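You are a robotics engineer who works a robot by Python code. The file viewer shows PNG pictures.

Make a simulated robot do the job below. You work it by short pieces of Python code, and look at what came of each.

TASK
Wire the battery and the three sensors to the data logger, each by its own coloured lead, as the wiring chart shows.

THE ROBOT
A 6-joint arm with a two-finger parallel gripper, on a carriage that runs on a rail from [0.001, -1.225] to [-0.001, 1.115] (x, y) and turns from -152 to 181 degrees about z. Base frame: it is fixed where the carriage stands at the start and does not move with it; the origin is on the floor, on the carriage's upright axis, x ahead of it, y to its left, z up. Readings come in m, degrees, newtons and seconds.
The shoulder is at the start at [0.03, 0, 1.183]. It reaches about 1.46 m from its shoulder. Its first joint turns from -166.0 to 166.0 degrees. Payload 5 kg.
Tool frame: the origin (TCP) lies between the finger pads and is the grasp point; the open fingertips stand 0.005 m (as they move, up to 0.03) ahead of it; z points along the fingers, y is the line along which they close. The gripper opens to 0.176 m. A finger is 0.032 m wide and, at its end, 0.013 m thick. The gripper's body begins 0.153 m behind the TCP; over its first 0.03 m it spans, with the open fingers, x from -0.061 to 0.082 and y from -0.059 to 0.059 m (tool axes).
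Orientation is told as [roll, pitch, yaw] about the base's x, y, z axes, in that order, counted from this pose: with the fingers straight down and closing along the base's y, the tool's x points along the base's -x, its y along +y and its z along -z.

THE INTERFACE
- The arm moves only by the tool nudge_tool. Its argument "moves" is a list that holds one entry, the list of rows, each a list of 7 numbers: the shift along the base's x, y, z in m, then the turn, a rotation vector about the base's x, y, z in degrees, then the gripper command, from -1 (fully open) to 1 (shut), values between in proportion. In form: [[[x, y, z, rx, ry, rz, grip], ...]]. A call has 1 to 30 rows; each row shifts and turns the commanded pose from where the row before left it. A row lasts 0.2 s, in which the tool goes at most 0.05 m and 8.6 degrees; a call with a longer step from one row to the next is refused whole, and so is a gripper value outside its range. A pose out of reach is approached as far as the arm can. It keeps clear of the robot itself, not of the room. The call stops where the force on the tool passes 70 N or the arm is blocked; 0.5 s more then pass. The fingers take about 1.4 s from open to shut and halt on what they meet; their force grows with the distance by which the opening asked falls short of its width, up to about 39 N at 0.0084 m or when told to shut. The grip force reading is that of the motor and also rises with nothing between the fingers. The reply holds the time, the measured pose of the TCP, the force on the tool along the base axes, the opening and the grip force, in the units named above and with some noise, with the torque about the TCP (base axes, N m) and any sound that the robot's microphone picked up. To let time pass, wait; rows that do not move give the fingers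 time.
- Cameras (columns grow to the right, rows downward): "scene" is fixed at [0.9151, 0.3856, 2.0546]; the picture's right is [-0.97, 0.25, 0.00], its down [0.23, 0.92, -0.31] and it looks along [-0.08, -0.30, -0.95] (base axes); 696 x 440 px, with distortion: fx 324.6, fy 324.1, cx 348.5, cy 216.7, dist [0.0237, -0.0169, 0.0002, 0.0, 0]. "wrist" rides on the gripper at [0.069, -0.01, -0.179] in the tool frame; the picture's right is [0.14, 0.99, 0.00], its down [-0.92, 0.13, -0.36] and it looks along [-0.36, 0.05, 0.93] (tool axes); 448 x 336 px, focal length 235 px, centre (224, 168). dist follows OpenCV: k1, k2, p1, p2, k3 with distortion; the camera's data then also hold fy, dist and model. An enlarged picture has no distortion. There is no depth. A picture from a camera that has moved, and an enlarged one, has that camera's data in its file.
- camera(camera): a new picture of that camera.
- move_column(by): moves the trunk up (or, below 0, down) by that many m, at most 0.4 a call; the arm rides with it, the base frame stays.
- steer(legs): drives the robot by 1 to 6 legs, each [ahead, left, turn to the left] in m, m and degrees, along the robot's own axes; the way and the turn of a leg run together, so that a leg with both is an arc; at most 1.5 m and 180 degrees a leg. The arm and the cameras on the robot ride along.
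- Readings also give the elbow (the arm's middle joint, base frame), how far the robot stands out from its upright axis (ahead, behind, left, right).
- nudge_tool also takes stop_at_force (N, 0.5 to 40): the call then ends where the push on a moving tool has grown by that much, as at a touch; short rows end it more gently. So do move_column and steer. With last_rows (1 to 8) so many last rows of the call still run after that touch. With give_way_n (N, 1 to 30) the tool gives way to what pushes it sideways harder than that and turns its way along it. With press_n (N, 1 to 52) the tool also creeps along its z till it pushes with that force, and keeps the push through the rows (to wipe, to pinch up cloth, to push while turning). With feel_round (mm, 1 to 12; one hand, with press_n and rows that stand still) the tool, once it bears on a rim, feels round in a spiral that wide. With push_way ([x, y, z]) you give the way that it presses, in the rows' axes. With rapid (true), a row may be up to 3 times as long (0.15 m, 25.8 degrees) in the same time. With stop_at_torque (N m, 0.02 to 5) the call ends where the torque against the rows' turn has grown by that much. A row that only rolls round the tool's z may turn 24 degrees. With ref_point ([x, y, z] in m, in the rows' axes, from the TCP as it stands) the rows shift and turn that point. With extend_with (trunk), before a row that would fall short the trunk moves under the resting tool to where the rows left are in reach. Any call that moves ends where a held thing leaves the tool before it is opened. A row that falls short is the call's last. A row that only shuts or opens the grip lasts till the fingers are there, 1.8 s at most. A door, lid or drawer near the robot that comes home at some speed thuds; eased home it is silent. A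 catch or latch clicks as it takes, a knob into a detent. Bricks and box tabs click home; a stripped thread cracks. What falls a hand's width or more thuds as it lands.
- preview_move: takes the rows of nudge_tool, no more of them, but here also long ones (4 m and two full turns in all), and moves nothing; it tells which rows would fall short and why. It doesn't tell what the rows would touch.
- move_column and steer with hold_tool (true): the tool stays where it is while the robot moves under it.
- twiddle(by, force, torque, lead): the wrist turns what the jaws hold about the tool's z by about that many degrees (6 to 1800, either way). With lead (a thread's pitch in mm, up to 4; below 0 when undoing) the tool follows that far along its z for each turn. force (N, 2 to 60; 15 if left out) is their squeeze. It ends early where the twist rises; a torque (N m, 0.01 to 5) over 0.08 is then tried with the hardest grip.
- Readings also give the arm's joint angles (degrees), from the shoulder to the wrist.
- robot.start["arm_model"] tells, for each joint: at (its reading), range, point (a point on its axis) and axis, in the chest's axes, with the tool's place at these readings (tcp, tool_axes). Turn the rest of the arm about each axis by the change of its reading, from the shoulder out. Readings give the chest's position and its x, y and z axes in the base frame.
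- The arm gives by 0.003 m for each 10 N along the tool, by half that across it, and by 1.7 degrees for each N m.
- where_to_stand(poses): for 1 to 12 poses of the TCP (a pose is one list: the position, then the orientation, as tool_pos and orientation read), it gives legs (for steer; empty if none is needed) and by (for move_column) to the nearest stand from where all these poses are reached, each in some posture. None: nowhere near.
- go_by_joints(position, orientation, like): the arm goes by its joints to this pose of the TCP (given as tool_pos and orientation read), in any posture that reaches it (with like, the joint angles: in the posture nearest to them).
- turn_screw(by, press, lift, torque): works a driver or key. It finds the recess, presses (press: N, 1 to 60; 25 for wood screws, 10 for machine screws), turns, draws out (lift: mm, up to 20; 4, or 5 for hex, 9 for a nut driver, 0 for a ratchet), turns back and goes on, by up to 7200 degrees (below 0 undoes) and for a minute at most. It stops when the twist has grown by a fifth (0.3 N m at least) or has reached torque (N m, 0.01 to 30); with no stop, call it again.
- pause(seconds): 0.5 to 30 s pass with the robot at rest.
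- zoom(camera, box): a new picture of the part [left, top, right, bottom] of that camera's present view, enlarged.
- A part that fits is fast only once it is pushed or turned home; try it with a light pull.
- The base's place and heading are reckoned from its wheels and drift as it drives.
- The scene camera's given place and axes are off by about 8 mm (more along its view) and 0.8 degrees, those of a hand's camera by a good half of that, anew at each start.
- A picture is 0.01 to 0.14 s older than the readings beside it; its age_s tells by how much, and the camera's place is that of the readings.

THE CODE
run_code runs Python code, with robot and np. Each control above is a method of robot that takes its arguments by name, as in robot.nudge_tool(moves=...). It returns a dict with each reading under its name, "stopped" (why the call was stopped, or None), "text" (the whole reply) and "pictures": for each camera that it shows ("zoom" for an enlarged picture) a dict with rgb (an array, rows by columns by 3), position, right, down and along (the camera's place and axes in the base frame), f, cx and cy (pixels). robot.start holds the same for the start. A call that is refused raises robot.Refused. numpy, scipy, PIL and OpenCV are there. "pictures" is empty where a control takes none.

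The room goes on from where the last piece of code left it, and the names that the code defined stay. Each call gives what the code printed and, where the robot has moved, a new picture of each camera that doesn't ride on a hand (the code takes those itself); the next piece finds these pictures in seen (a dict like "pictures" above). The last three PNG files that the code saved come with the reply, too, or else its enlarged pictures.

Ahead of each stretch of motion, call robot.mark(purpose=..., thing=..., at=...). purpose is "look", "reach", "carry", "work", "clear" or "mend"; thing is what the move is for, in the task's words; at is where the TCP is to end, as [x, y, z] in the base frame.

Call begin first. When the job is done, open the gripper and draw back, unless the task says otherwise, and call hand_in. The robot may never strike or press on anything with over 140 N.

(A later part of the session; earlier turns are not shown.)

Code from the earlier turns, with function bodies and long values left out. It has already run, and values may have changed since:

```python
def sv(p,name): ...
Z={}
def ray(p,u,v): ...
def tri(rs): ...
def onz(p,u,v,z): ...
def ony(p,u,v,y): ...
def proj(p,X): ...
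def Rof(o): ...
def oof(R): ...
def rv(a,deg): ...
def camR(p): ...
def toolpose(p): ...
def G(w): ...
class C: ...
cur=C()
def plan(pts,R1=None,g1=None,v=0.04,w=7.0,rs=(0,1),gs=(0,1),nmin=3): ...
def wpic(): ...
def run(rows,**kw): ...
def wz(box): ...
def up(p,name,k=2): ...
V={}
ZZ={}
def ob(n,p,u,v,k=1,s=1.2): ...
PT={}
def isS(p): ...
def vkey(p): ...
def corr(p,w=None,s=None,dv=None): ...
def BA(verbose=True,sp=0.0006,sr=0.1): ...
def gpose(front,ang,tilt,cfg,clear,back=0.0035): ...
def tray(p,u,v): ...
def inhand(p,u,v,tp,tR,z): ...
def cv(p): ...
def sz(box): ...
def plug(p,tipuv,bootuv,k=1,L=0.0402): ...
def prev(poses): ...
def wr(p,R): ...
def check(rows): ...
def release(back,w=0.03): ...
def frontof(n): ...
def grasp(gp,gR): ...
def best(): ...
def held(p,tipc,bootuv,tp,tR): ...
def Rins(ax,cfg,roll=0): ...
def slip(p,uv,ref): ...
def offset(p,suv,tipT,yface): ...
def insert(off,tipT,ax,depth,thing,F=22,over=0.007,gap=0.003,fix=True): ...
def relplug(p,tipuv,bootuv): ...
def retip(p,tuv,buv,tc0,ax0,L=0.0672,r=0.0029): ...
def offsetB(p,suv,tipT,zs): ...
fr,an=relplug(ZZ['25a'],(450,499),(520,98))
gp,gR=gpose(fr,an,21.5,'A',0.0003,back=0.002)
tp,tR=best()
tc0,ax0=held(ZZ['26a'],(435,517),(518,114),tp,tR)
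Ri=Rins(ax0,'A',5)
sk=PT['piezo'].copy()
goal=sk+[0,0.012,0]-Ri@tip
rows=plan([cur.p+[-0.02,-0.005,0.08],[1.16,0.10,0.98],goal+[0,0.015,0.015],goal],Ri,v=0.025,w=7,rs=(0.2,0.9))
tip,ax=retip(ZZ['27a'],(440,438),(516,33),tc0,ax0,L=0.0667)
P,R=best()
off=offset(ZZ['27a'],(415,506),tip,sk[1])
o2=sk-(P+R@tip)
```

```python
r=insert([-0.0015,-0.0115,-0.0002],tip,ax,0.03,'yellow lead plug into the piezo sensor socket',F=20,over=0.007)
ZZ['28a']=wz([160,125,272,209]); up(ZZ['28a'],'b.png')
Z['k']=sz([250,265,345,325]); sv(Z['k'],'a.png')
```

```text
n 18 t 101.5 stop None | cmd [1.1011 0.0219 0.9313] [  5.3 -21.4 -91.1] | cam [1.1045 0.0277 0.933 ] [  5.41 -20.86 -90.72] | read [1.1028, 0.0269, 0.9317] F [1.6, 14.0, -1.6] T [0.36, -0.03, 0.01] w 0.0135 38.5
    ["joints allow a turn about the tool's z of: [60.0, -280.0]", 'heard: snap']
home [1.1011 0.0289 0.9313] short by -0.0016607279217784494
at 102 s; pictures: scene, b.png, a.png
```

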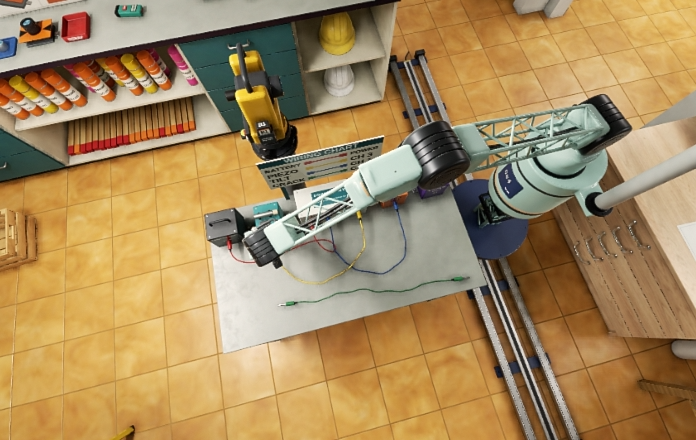

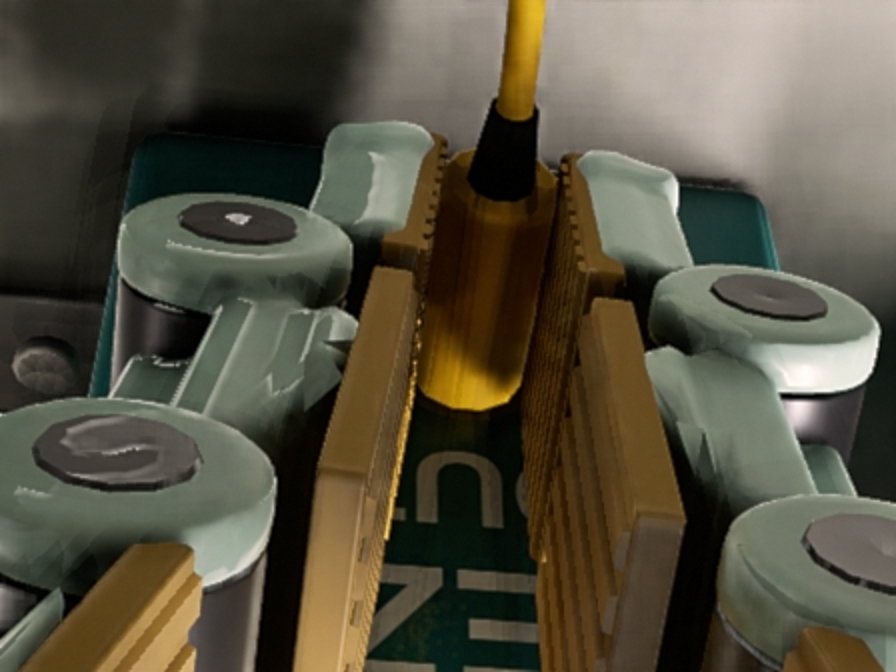

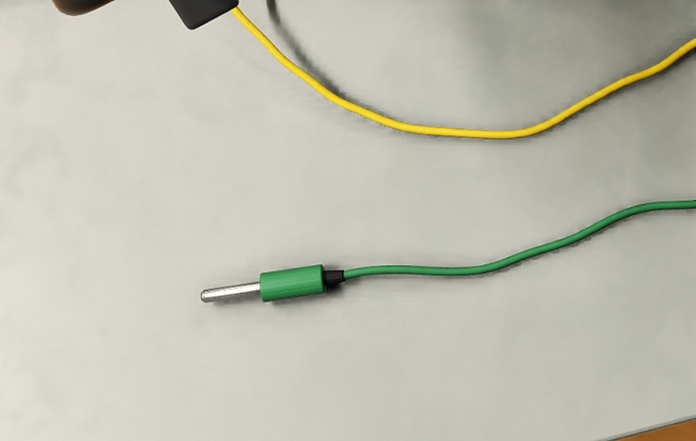

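```python
fr,an=plug(corr(Z['k']),(201,297),(344,276))
robot.mark(purpose='clear',thing='yellow lead plug in the piezo sensor socket',at=list(map(float,cur.p+[0,0.006,0])))
r=release(0.006,0.028)
gp,gR=gpose(fr,an,14,'A',0.0005);print(gp)
robot.mark(purpose='reach',thing='green lead, far plug',at=list(map(float,gp)))
u=-cur.R[:,2]
rows=plan([cur.p+0.085*u,cur.p+[-0.02,0.13,0.075],gp+[0,-0.01,0.09],gp+[0,0,0.025]],gR,v=0.04,rs=(0.18,0.88))
if check(rows):
    r=run(rows)
    V[29]=wpic(); up(V[29],'a.png')
    ZZ['29a']=wz([160,115,272,199]); up(ZZ['29a'],'b.png')
    sv(sz([220,160,480,325]),'c.png')
```

```text
tip [1.1406 0.2642 0.8686] boot [1.0715 0.2713 0.8686] len 0.0695 ang -5.9
n 2 t 102.2 stop None | cmd [1.1011 0.0279 0.9313] [  5.3 -21.4 -91.1] | cam [1.1041 0.0265 0.9335] [  5.33 -21.13 -90.84] | read [1.1028, 0.0261, 0.9338] F [1.4, 2.5, 0.7] T [0.04, -0.03, 0.02] w 0.0276 0.0
    ["joints allow a turn about the tool's z of: [60.0, -280.0]"]
[1.0853 0.2698 0.8933]
max wrist 1.057 every row is in reach
n 20 t 106.7 stop None | cmd [1.0853 0.2698 0.9183] [  0.  -14.   -5.9] | cam [1.0862 0.2706 0.9198] [ -0.11 -14.09  -5.73] | read [1.0868, 0.2682, 0.9203] F [0.1, 0.5, 0.1] T [0.03, 0.03, 0.01] w 0.0276 0.0
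    ["joints allow a turn about the tool's z of: [140.0, -190.0]"]
at 107 s; pictures: scene, a.png, b.png, c.png
```

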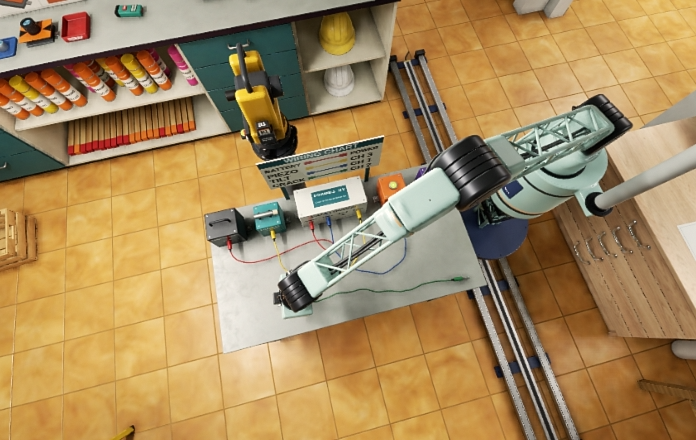

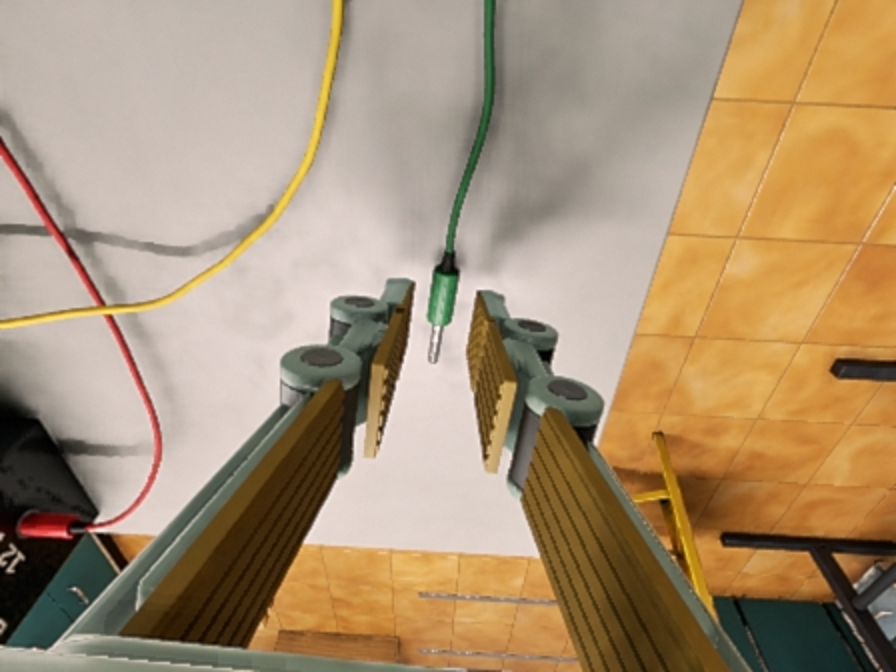

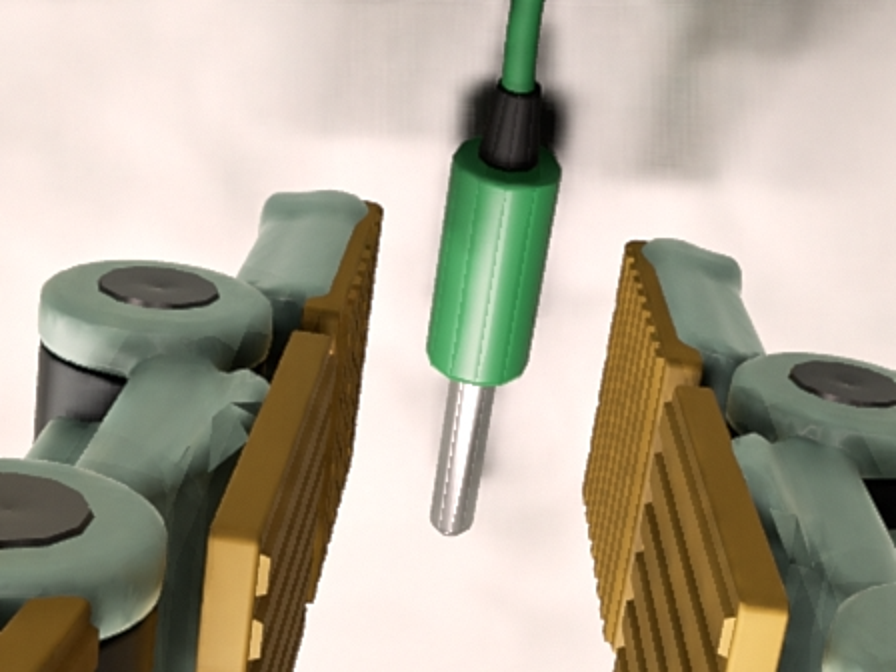

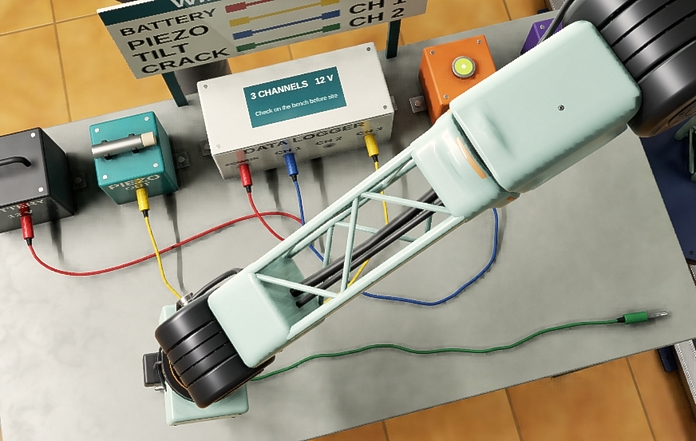

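```python
cur.p=cur.p+[0.0016,-0.0007,0.0018];cur.R=best()[1]
fr,an=relplug(ZZ['29a'],(451,517),(519,86))
gp,gR=gpose(fr,an,14,'A',0.0003);print(gp)
r=grasp(gp,gR);tp,tR=best()
ZZ['30a']=wz([160,130,272,214]); up(ZZ['30a'],'b.png')
```

```text
tip [1.138  0.2636 0.8686] boot [1.0712 0.2705 0.8686] len 0.0672 ang -5.9
[1.085  0.269  0.8931]
n 7 t 108.7 stop None | cmd [1.085  0.269  0.8931] [  0.  -14.   -5.9] | cam [1.0835 0.2709 0.8917] [ -0.   -14.04  -5.84] | read [1.084, 0.2681, 0.8916] F [-0.3, 0.7, -0.2] T [-0.04, 0.04, -0.01] w 0.0141 38.9
    ['mean force: [0.18, 0.2, -0.07]', "joints allow a turn about the tool's z of: [140.0, -200.0]"]
at 109 s; pictures: scene, b.png
```

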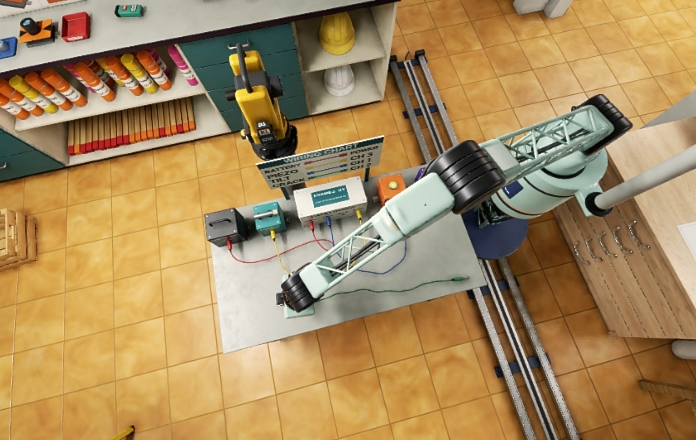

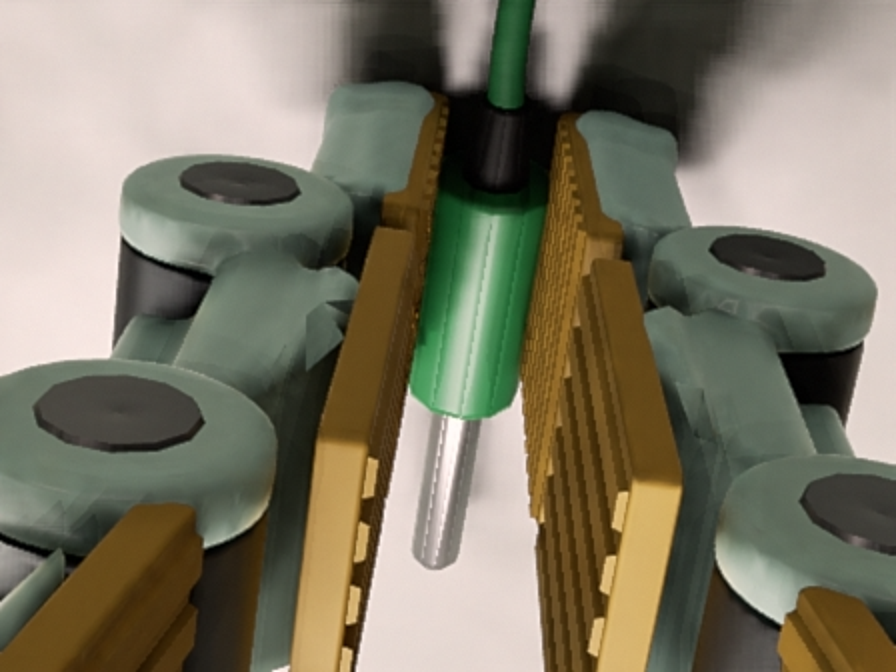

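```python
cur.p=cur.p+[-0.0006,0.0002,-0.0007];tp,tR=best()
tc0,ax0=held(ZZ['30a'],(434,551),(507,104),tp,tR);tip=tc0+0.0029*ax0
Ri=Rins(ax0,'A',0);print(oof(Ri))
sk=PT['ch2'].copy();goal=sk+[0,0.012,0]-Ri@tip
robot.mark(purpose='carry',thing='green lead plug to the logger CH 2 socket',at=list(map(float,sk-Ri@tip)))
rows=plan([cur.p+[-0.015,-0.005,0.1],[0.97,0.11,1.0],[0.83,0.085,1.01],goal],Ri,v=0.028,w=7,rs=(0.05,0.6))
if check(rows):
    r=run(rows)
    V[31]=wpic(); up(V[31],'a.png')
    ZZ['31a']=wz([160,142,272,226]); up(ZZ['31a'],'b.png')
    sv(sz([230,160,490,325]),'c.png')
```

```text
tip [-0.0477 -0.0003  0.036 ] boot [ 0.0177 -0.0001  0.0197] len 0.0673 axis [-0.9702 -0.0024  0.2421]
[  0.0024 -14.0124 -89.8652]
max wrist 1.013 every row is in reach
n 24 t 114.0 stop None | cmd [0.837  0.0717 0.9295] [  0.  -14.  -89.9] | cam [0.8374 0.0719 0.9291] [  0.08 -13.77 -89.63] | read [0.8367, 0.0719, 0.9291] F [0.0, 0.6, -0.3] T [-0.01, -0.09, 0.01] w 0.0141 38.3
    ["joints allow a turn about the tool's z of: [50.0, -290.0]"]
at 114 s; pictures: scene, a.png, b.png, c.png
```

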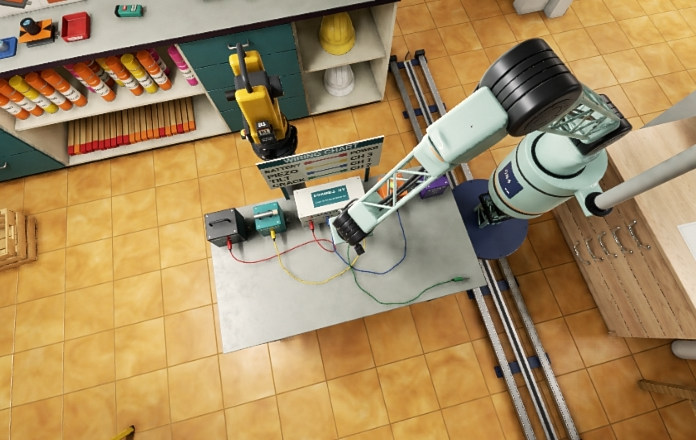

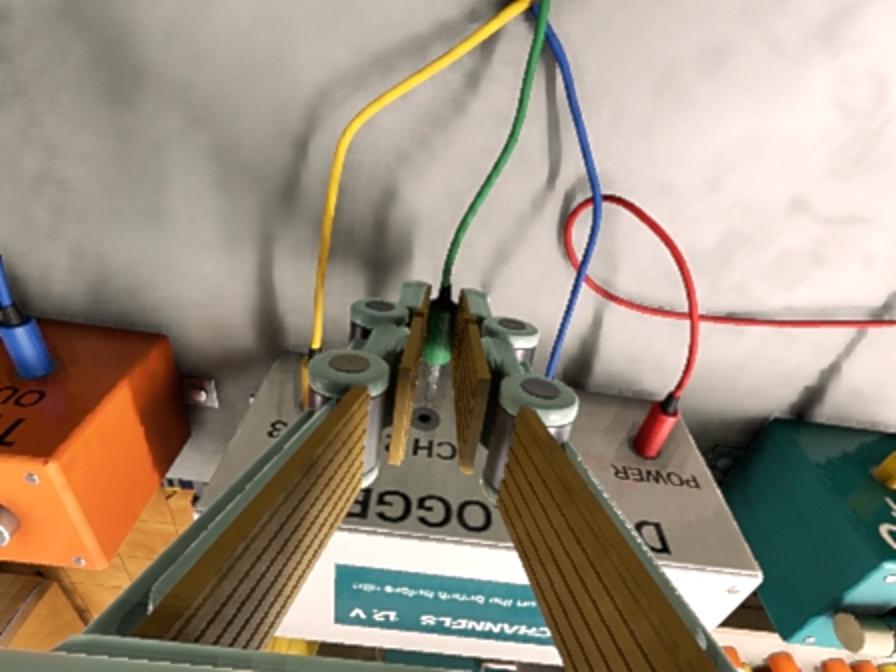

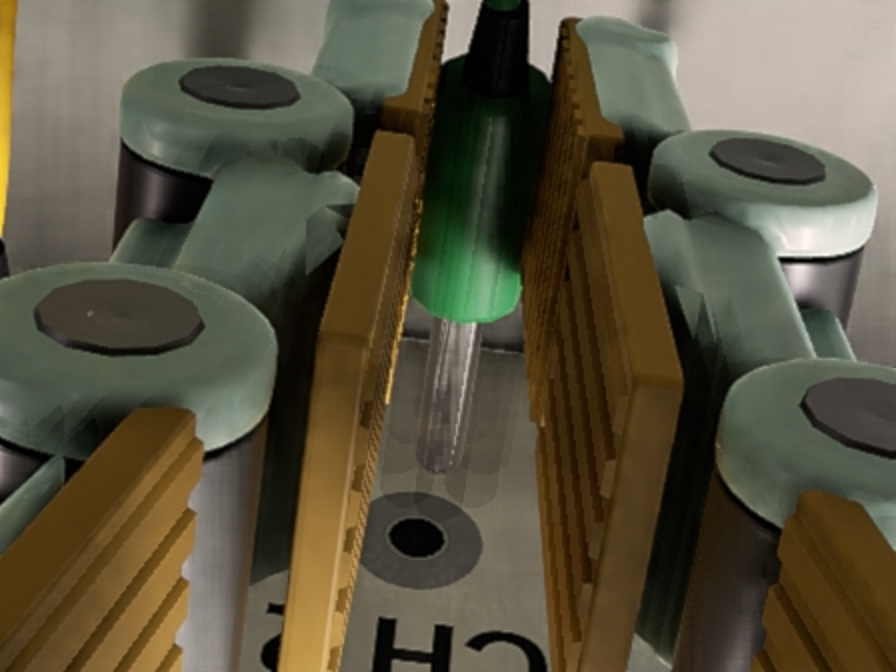

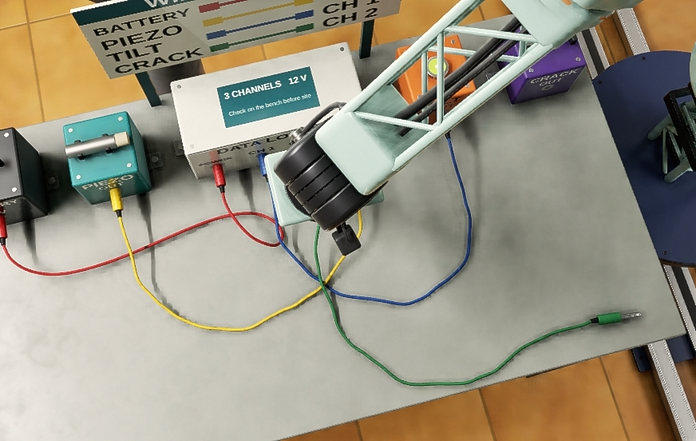

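```python
tip,ax=retip(ZZ['31a'],(438,455),(507,8),tc0,ax0)
P,R=best();off=offset(ZZ['31a'],(417,540),tip,sk[1]);o2=sk-(P+R@tip);print(R@ax,off,o2)
assert np.abs(off-o2).max()<0.0015
r=insert([off[0],off[1],(off[2]+o2[2])/2],tip,ax,0.03,'green lead plug into the logger CH 2 socket',F=20,over=0.007)
ZZ['32a']=wz([160,130,272,214]); up(ZZ['32a'],'b.png')
Z['l']=sz([385,250,480,310]); sv(Z['l'],'a.png')
```

```text
[ 0.0084 -1.     -0.0013] [-0.001  -0.0122  0.0008] [-0.0006 -0.0122  0.0003]
n 18 t 117.9 stop None | cmd [0.8365 0.0225 0.93  ] [  0.  -14.1 -90.3] | cam [0.8372 0.0296 0.9307] [  0.14 -13.73 -90.23] | read [0.8368, 0.0283, 0.9297] F [-0.2, 15.6, 1.5] T [0.31, 0.01, -0.06] w 0.0141 38.9
    ["joints allow a turn about the tool's z of: [50.0, -280.0]", 'heard: snap']
home [0.8365 0.0295 0.93  ] short by -0.0006204157171511744
at 118 s; pictures: scene, b.png, a.png
```

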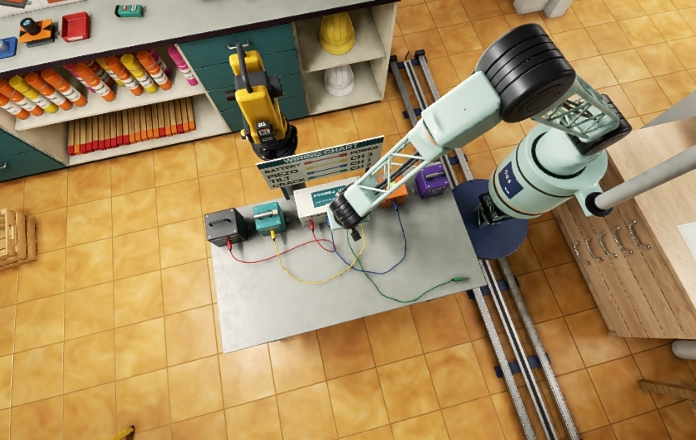

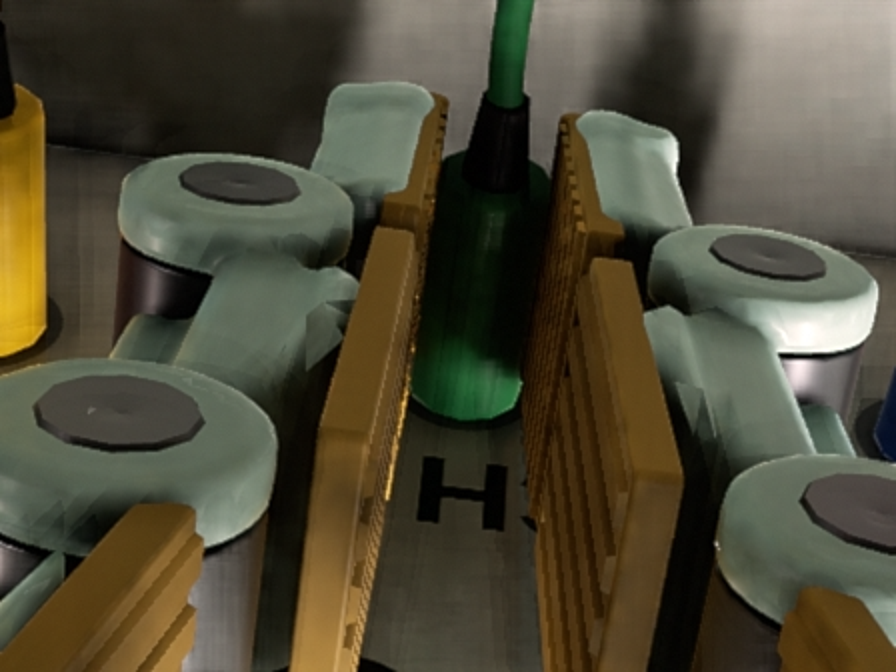

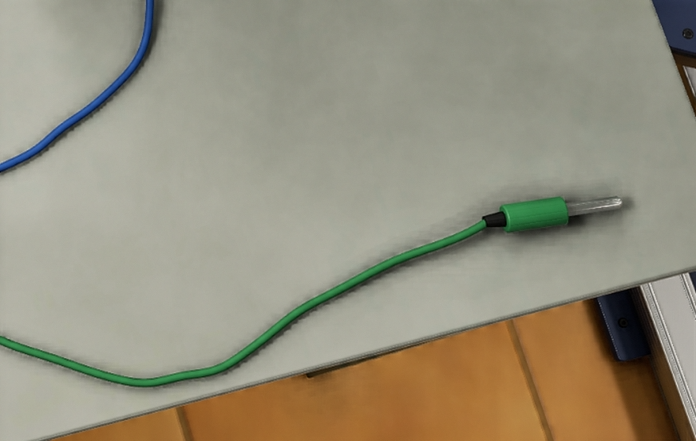

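```python
fr,an=plug(corr(Z['l']),(622,202),(483,222))
robot.mark(purpose='clear',thing='green lead plug in the logger CH 2 socket',at=list(map(float,cur.p+[0,0.0065,0])))
r=release(0.0065,0.027)
gp,gR=gpose(fr,an,12,'B',0.0005);print(gp)
robot.mark(purpose='reach',thing='green lead, other plug',at=list(map(float,gp)))
u=-cur.R[:,2]
rows=plan([cur.p+0.11*u,cur.p+[-0.07,0.14,0.085],gp+[0.01,-0.01,0.11],gp+[0,0,0.025]],gR,v=0.045,rs=(0.14,0.88))
if check(rows):
    r=run(rows)
    V[33]=wpic(); up(V[33],'a.png')
    ZZ['33a']=wz([170,100,282,184]); up(ZZ['33a'],'b.png')
    sv(sz([220,160,480,325]),'c.png')
```

```text
tip [0.445  0.3364 0.8686] boot [0.5151 0.329  0.8686] len 0.0705 ang 174.0
n 2 t 118.8 stop None | cmd [0.8365 0.029  0.93  ] [  0.  -14.1 -90.3] | cam [0.8392 0.0313 0.9289] [  0.1  -14.07 -90.26] | read [0.8374, 0.0288, 0.9282] F [0.4, -0.3, 0.2] T [0.0, -0.03, 0.02] w 0.0265 0.3
    ["joints allow a turn about the tool's z of: [50.0, -280.0]"]
[0.5003 0.3306 0.893 ]
max wrist 0.819 every row is in reach
n 19 t 123.0 stop None | cmd [0.5003 0.3306 0.918 ] [ 0. 12. -6.] | cam [0.5016 0.3331 0.9181] [-0.11 11.95 -5.9 ] | read [0.5017, 0.3314, 0.9168] F [-0.3, -0.2, 0.0] T [0.01, -0.06, -0.04] w 0.0265 0.1
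    ["joints allow a turn about the tool's z of: [150.0, -190.0]"]
at 123 s; pictures: scene, a.png, b.png, c.png
```

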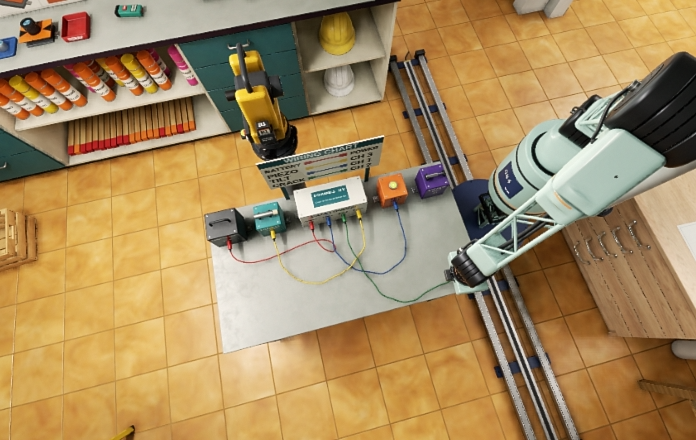

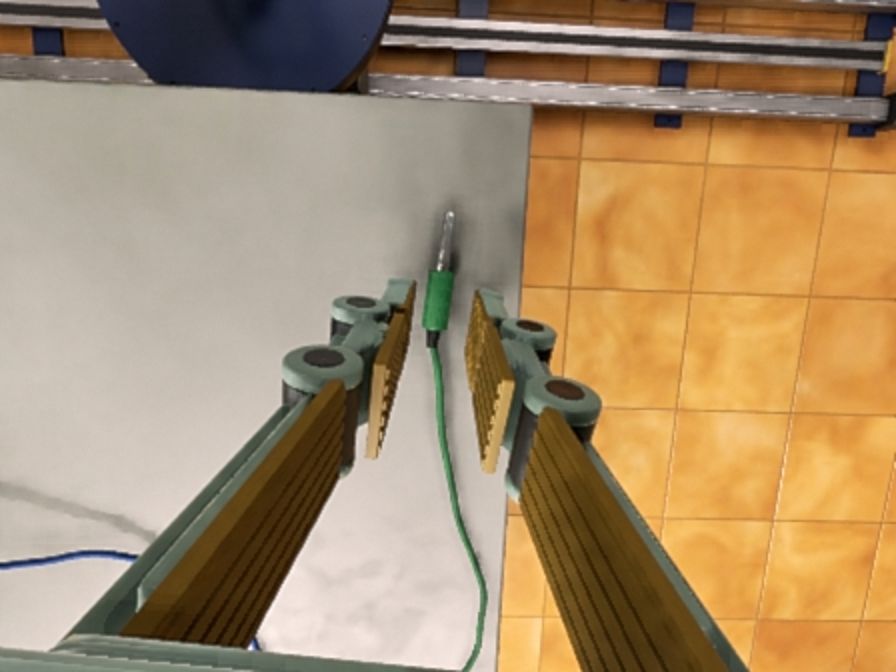

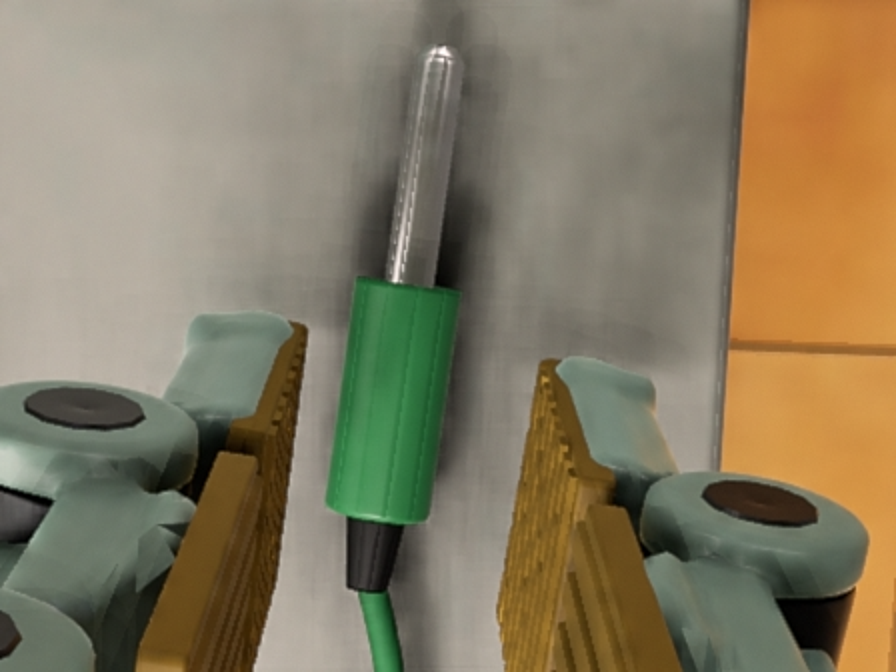

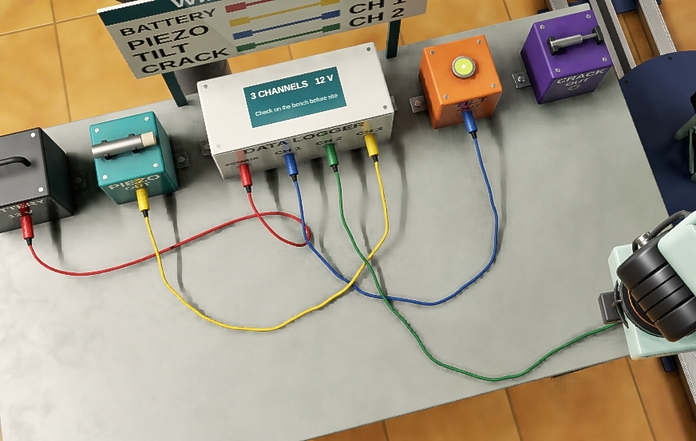

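```python
cur.p=cur.p+[0.0014,0.0013,-0.0008];cur.R=best()[1]
fr,an=relplug(ZZ['33a'],(440,67),(369,589))
gp,gR=gpose(fr,an,12,'B',0.0005);print(gp)
r=grasp(gp,gR);tp,tR=best()
ZZ['34a']=wz([170,99,282,183]); up(ZZ['34a'],'b.png')
```

```text
tip [0.4481 0.3352 0.8686] boot [0.5145 0.3285 0.8686] len 0.0667 ang 174.2
[0.4998 0.33   0.893 ]
n 7 t 125.0 stop None | cmd [0.4998 0.33   0.893 ] [-0.  12.  -5.8] | cam [0.4994 0.331  0.8931] [ 0.38 12.06 -5.91] | read [0.4983, 0.3292, 0.8928] F [0.5, 0.0, -0.3] T [0.03, 0.0, -0.01] w 0.0136 38.9
    ['mean force: [0.01, 0.01, 0.03]', "joints allow a turn about the tool's z of: [150.0, -190.0]"]
at 125 s; pictures: scene, b.png
```

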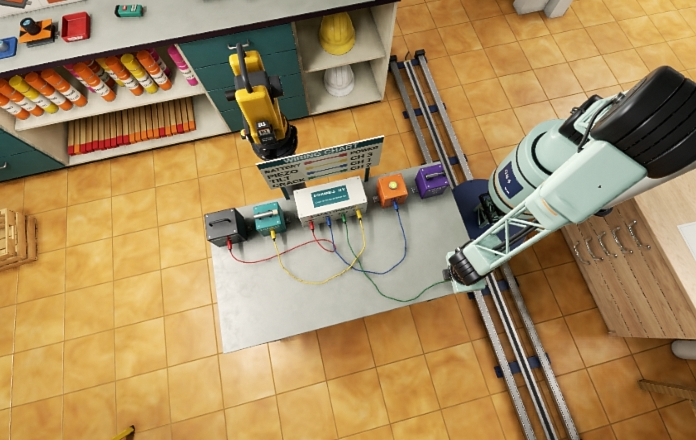

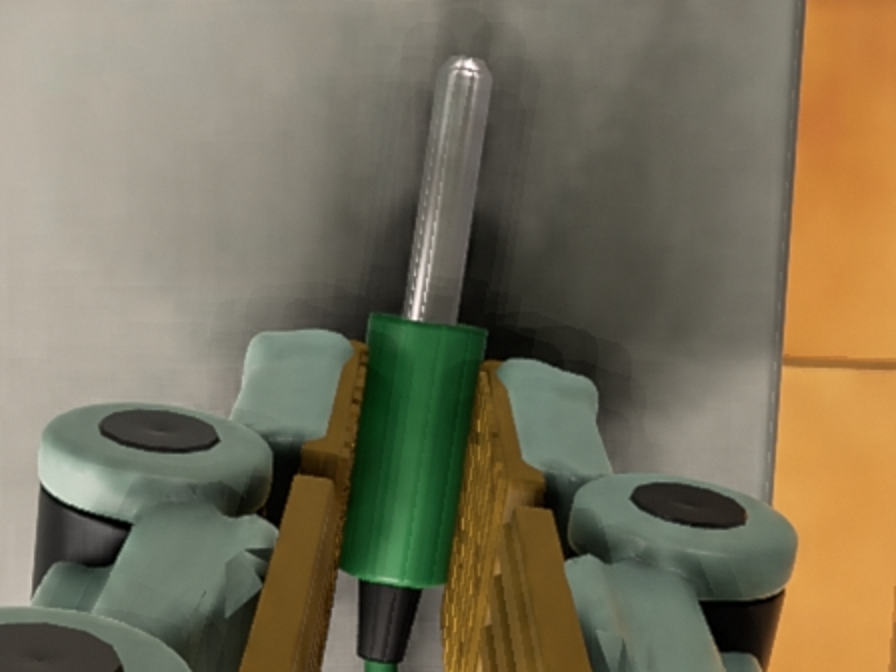

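```python
tc0,ax0=held(ZZ['34a'],(465,82),(380,661),tp,tR);tip=tc0+0.0029*ax0
Ri=Rins(ax0,'B',0);print(oof(Ri))
sk=PT['crack'].copy();sk[2]=0.9062;goal=sk+[0,0.025,0]-Ri@tip
robot.mark(purpose='carry',thing='green lead plug to the crack sensor socket',at=list(map(float,sk-Ri@tip)))
rows=plan([cur.p+[0.0,-0.01,0.15],[0.475,0.14,1.06],goal+[0,0.01,0.02],goal],Ri,v=0.03,w=7,rs=(0.15,0.92))
if check(rows):
    r=run(rows)
    V[35]=wpic(); up(V[35],'a.png')
    ZZ['35a']=wz([170,62,282,146]); up(ZZ['35a'],'b.png')
    sv(sz([220,160,480,325]),'c.png')
```

```text
tip [0.0451 0.0002 0.0345] boot [-0.0205 -0.0002  0.0206] len 0.0671 axis [0.9782 0.0051 0.2077]
[-0.     11.9875 90.2937]
max wrist 0.629 every row is in reach
n 20 t 129.4 stop None | cmd [0.4752 0.0812 0.9306] [-0.  12.  90.3] | cam [0.473 0.082 0.931] [ 0.48 12.21 90.25] | read [0.4746, 0.0807, 0.9312] F [0.6, 0.3, -0.6] T [0.02, -0.03, 0.01] w 0.0136 38.3
    ["joints allow a turn about the tool's z of: [200.0, -150.0]"]
at 129 s; pictures: scene, a.png, b.png, c.png
```

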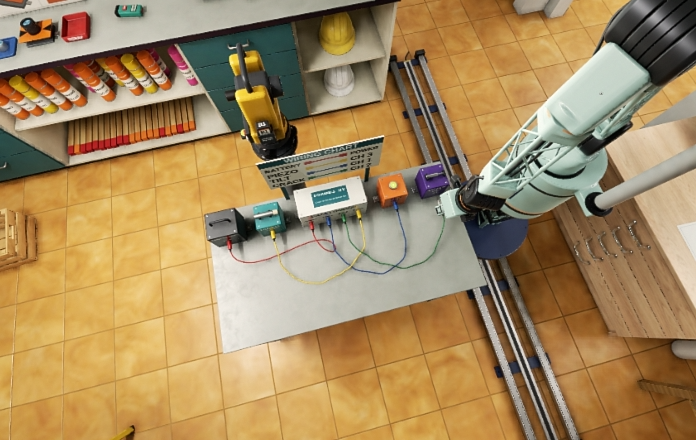

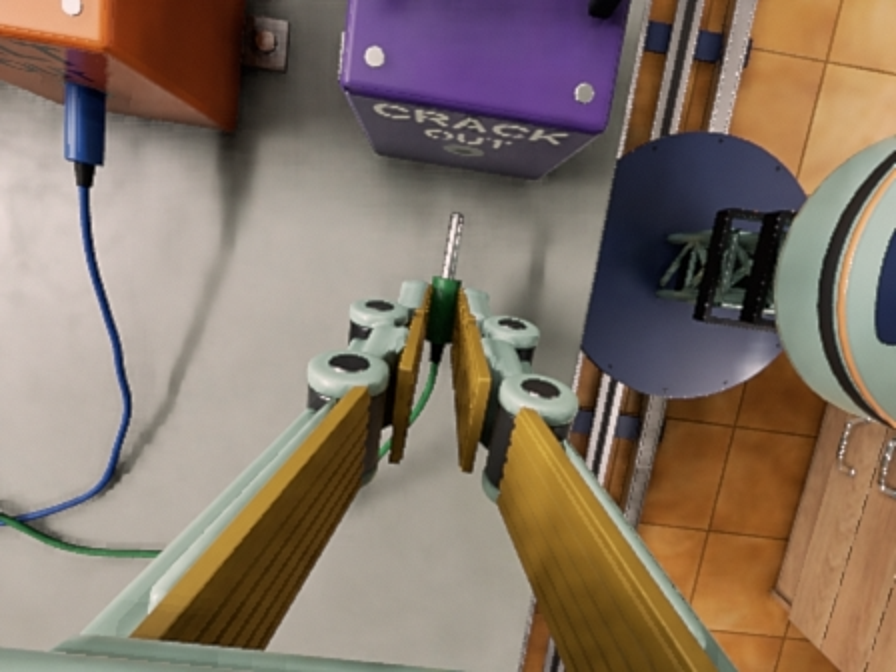

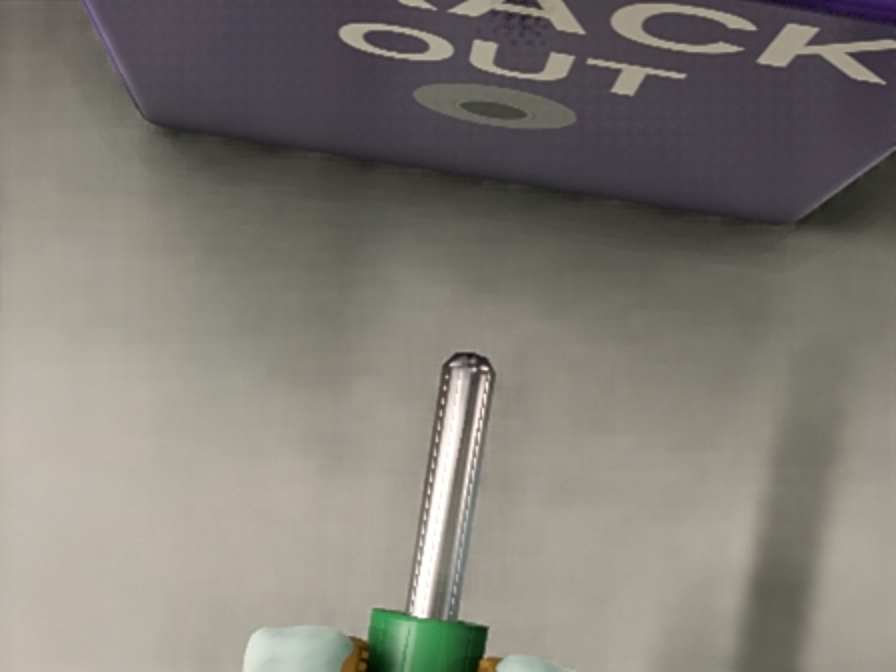

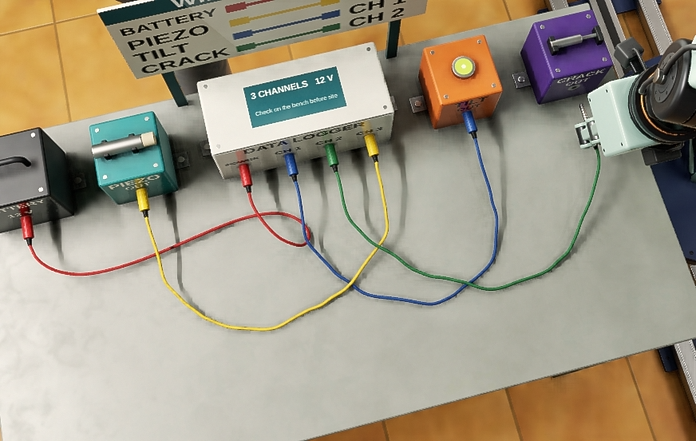

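```python
tip,ax=retip(ZZ['35a'],(468,378),(380,661+296),tc0,ax0)
P,R=best();off=offsetB(ZZ['35a'],(495,106),tip,sk[2]);o2=sk-(P+R@tip);print(R@ax,off,o2)
assert np.abs(off-o2).max()<0.003
r=insert([off[0]*0.7+o2[0]*0.3,(off[1]+o2[1])/2,o2[2]],tip,ax,0.03,'green lead plug into the crack sensor socket',F=20,over=0.006)
ZZ['36a']=wz([170,97,282,181]); up(ZZ['36a'],'b.png')
```

```text
[-0.0068 -1.      0.0011] [ 0.0014 -0.0263 -0.0004] [ 0.0013 -0.025  -0.0004]
n 20 t 134.3 stop stopped in row 20: the force on the tool changed by as much as was asked; the commanded pose now lies on the row's line, as far along as the tool got | cmd [0.4761 0.0195 0.9303] [-0.  11.9 90.7] | cam [0.4749 0.0248 0.93  ] [ 0.31 11.63 90.49] | read [0.4746, 0.0245, 0.9313] F [0.0, 3.8, 1.8] T [0.06, 0.09, -0.02] w 0.0137 39.0
    ["joints allow a turn about the tool's z of: [190.0, -150.0]", 'heard: snap', "stopped in row 20: the force on the tool changed by as much as was asked; the commanded pose now lies on the row's line, as far along as the tool got"]
home [0.4761 0.0255 0.9303] short by -0.0008608332057290086
at 134 s; pictures: scene, b.png
```

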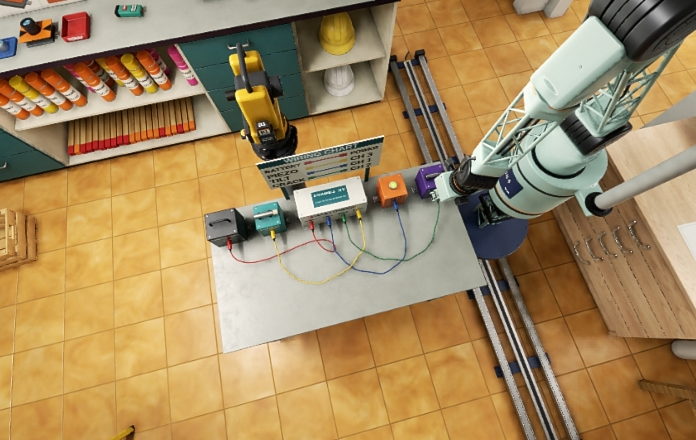

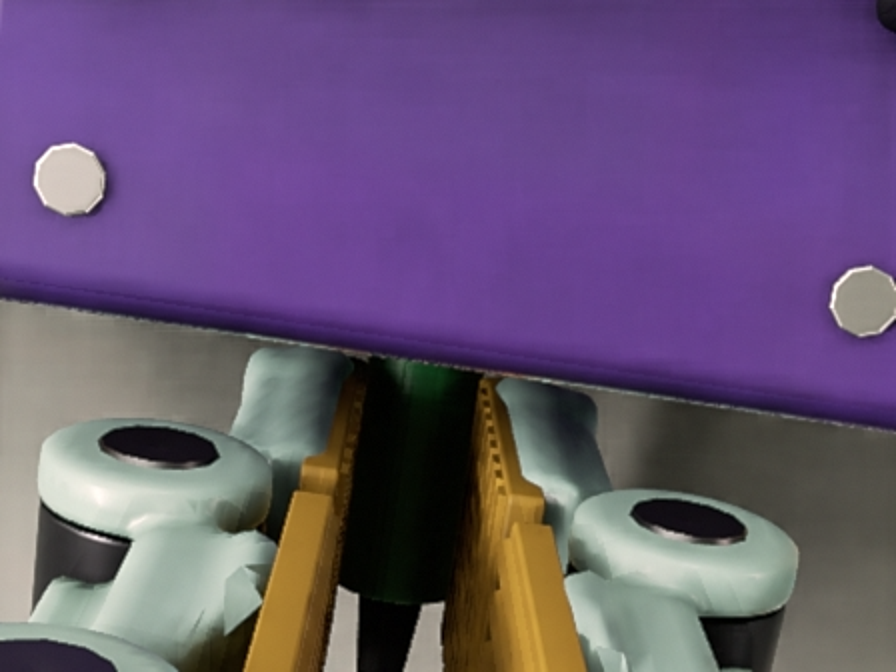

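```python
end=cur.p+[0.01,0.11,0.17]
robot.mark(purpose='clear',thing='green lead plug in the crack sensor socket',at=list(map(float,end)))
r=release(0.001,0.028)
u=-cur.R[:,2]
rows=plan([cur.p+0.1*u,end],None,-1.0,v=0.03,gs=(0.3,1))
if check(rows):
    r=run(rows)
    sv(sz([200,205,295,265]),'a.png');sv(sz([290,185,385,245]),'b.png');sv(sz([375,165,470,225]),'c.png')
```

```text
n 2 t 134.9 stop None | cmd [0.4749 0.0258 0.93  ] [ 0.3 11.6 90.5] | cam [0.4748 0.0246 0.9299] [ 0.05 12.1  90.51] | read [0.475, 0.0238, 0.93] F [-0.6, 0.2, 1.2] T [0.05, -0.08, -0.02] w 0.0277 0.0
    ["joints allow a turn about the tool's z of: [190.0, -150.0]"]
max wrist 0.555 every row is in reach
n 9 t 137.9 stop None | cmd [0.4849 0.1348 1.1   ] [ 0.3 11.6 90.5] | cam [0.4844 0.1343 1.1002] [ 0.44 11.94 90.55] | read [0.4841, 0.1325, 1.1007] F [-0.3, 0.0, -0.3] T [0.04, -0.01, -0.04] w 0.1763 0.0
    ["joints allow a turn about the tool's z of: [220.0, -120.0]"]
at 138 s; pictures: scene, a.png, b.png, c.png
```

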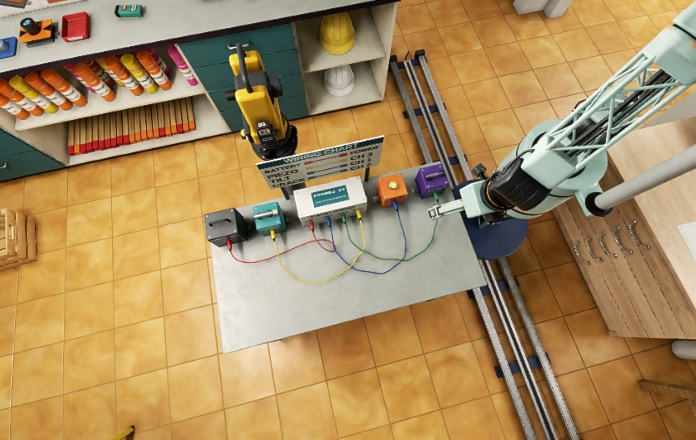

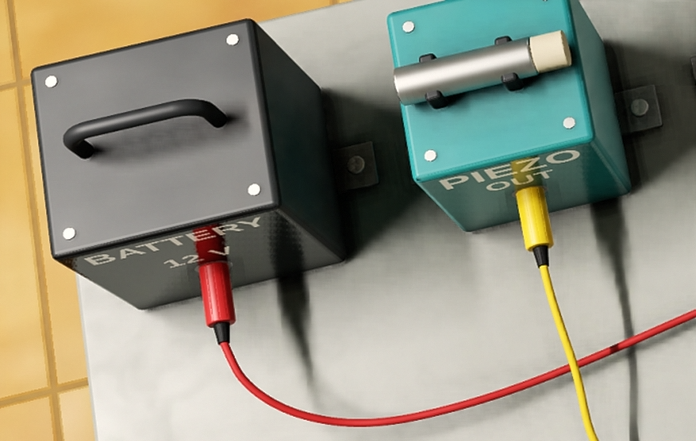

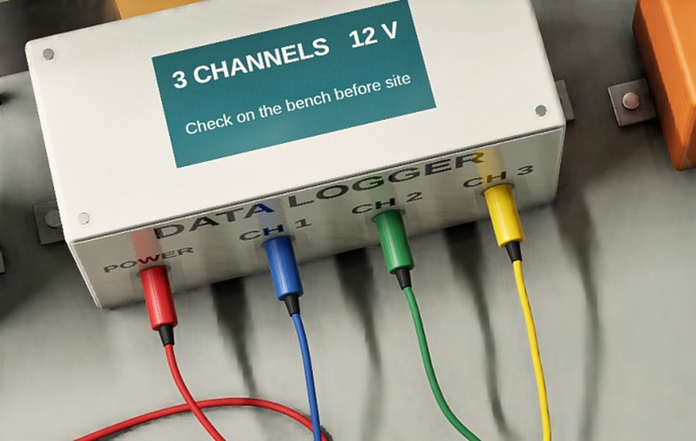

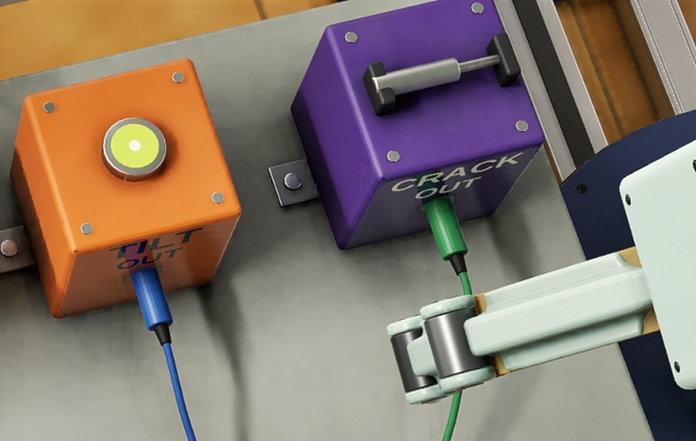

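```python
A,B,Cc=sz([200,205,295,265]),sz([290,185,385,245]),sz([375,165,470,225])
for n,p,uv in [('bat',A,(224,342)),('piezo',A,(543,266)),('power',B,(168,344)),('ch1',B,(295,314)),('ch2',B,(406,287)),('ch3',B,(516,260)),('tilt',Cc,(165,342)),('crack',Cc,(462,273))]:
    X=onz(corr(p),*uv,0.906);print(n,X,'stands out mm',round((X[1]-0.002)*1000,1))
sv(sz([255,130,390,200]),'a.png');sv(sz([195,130,495,320]),'b.png')
```

```text
bat [1.2646 0.0413 0.906 ] stands out mm 39.3
piezo [1.1048 0.0415 0.906 ] stands out mm 39.5
power [0.9606 0.0409 0.906 ] stands out mm 38.9
ch1 [0.895  0.0411 0.906 ] stands out mm 39.1
ch2 [0.8371 0.0409 0.906 ] stands out mm 38.9
ch3 [0.7793 0.0406 0.906 ] stands out mm 38.6
tilt [0.6354 0.0406 0.906 ] stands out mm 38.6
crack [0.4754 0.0417 0.906 ] stands out mm 39.7
at 138 s; pictures: a.png, b.png
```

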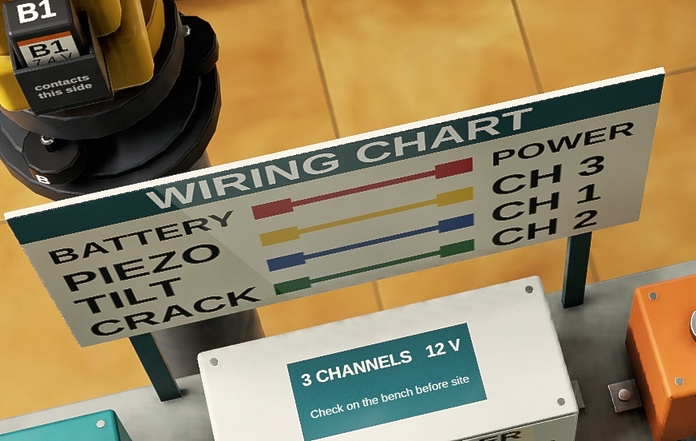

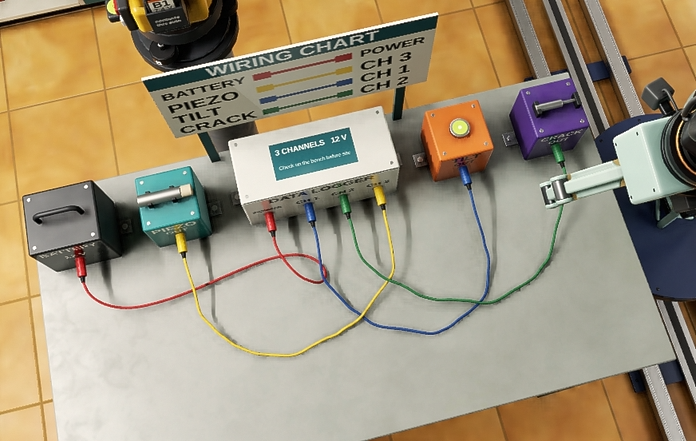

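Request:
hand_in()

```text
Handed in.
```

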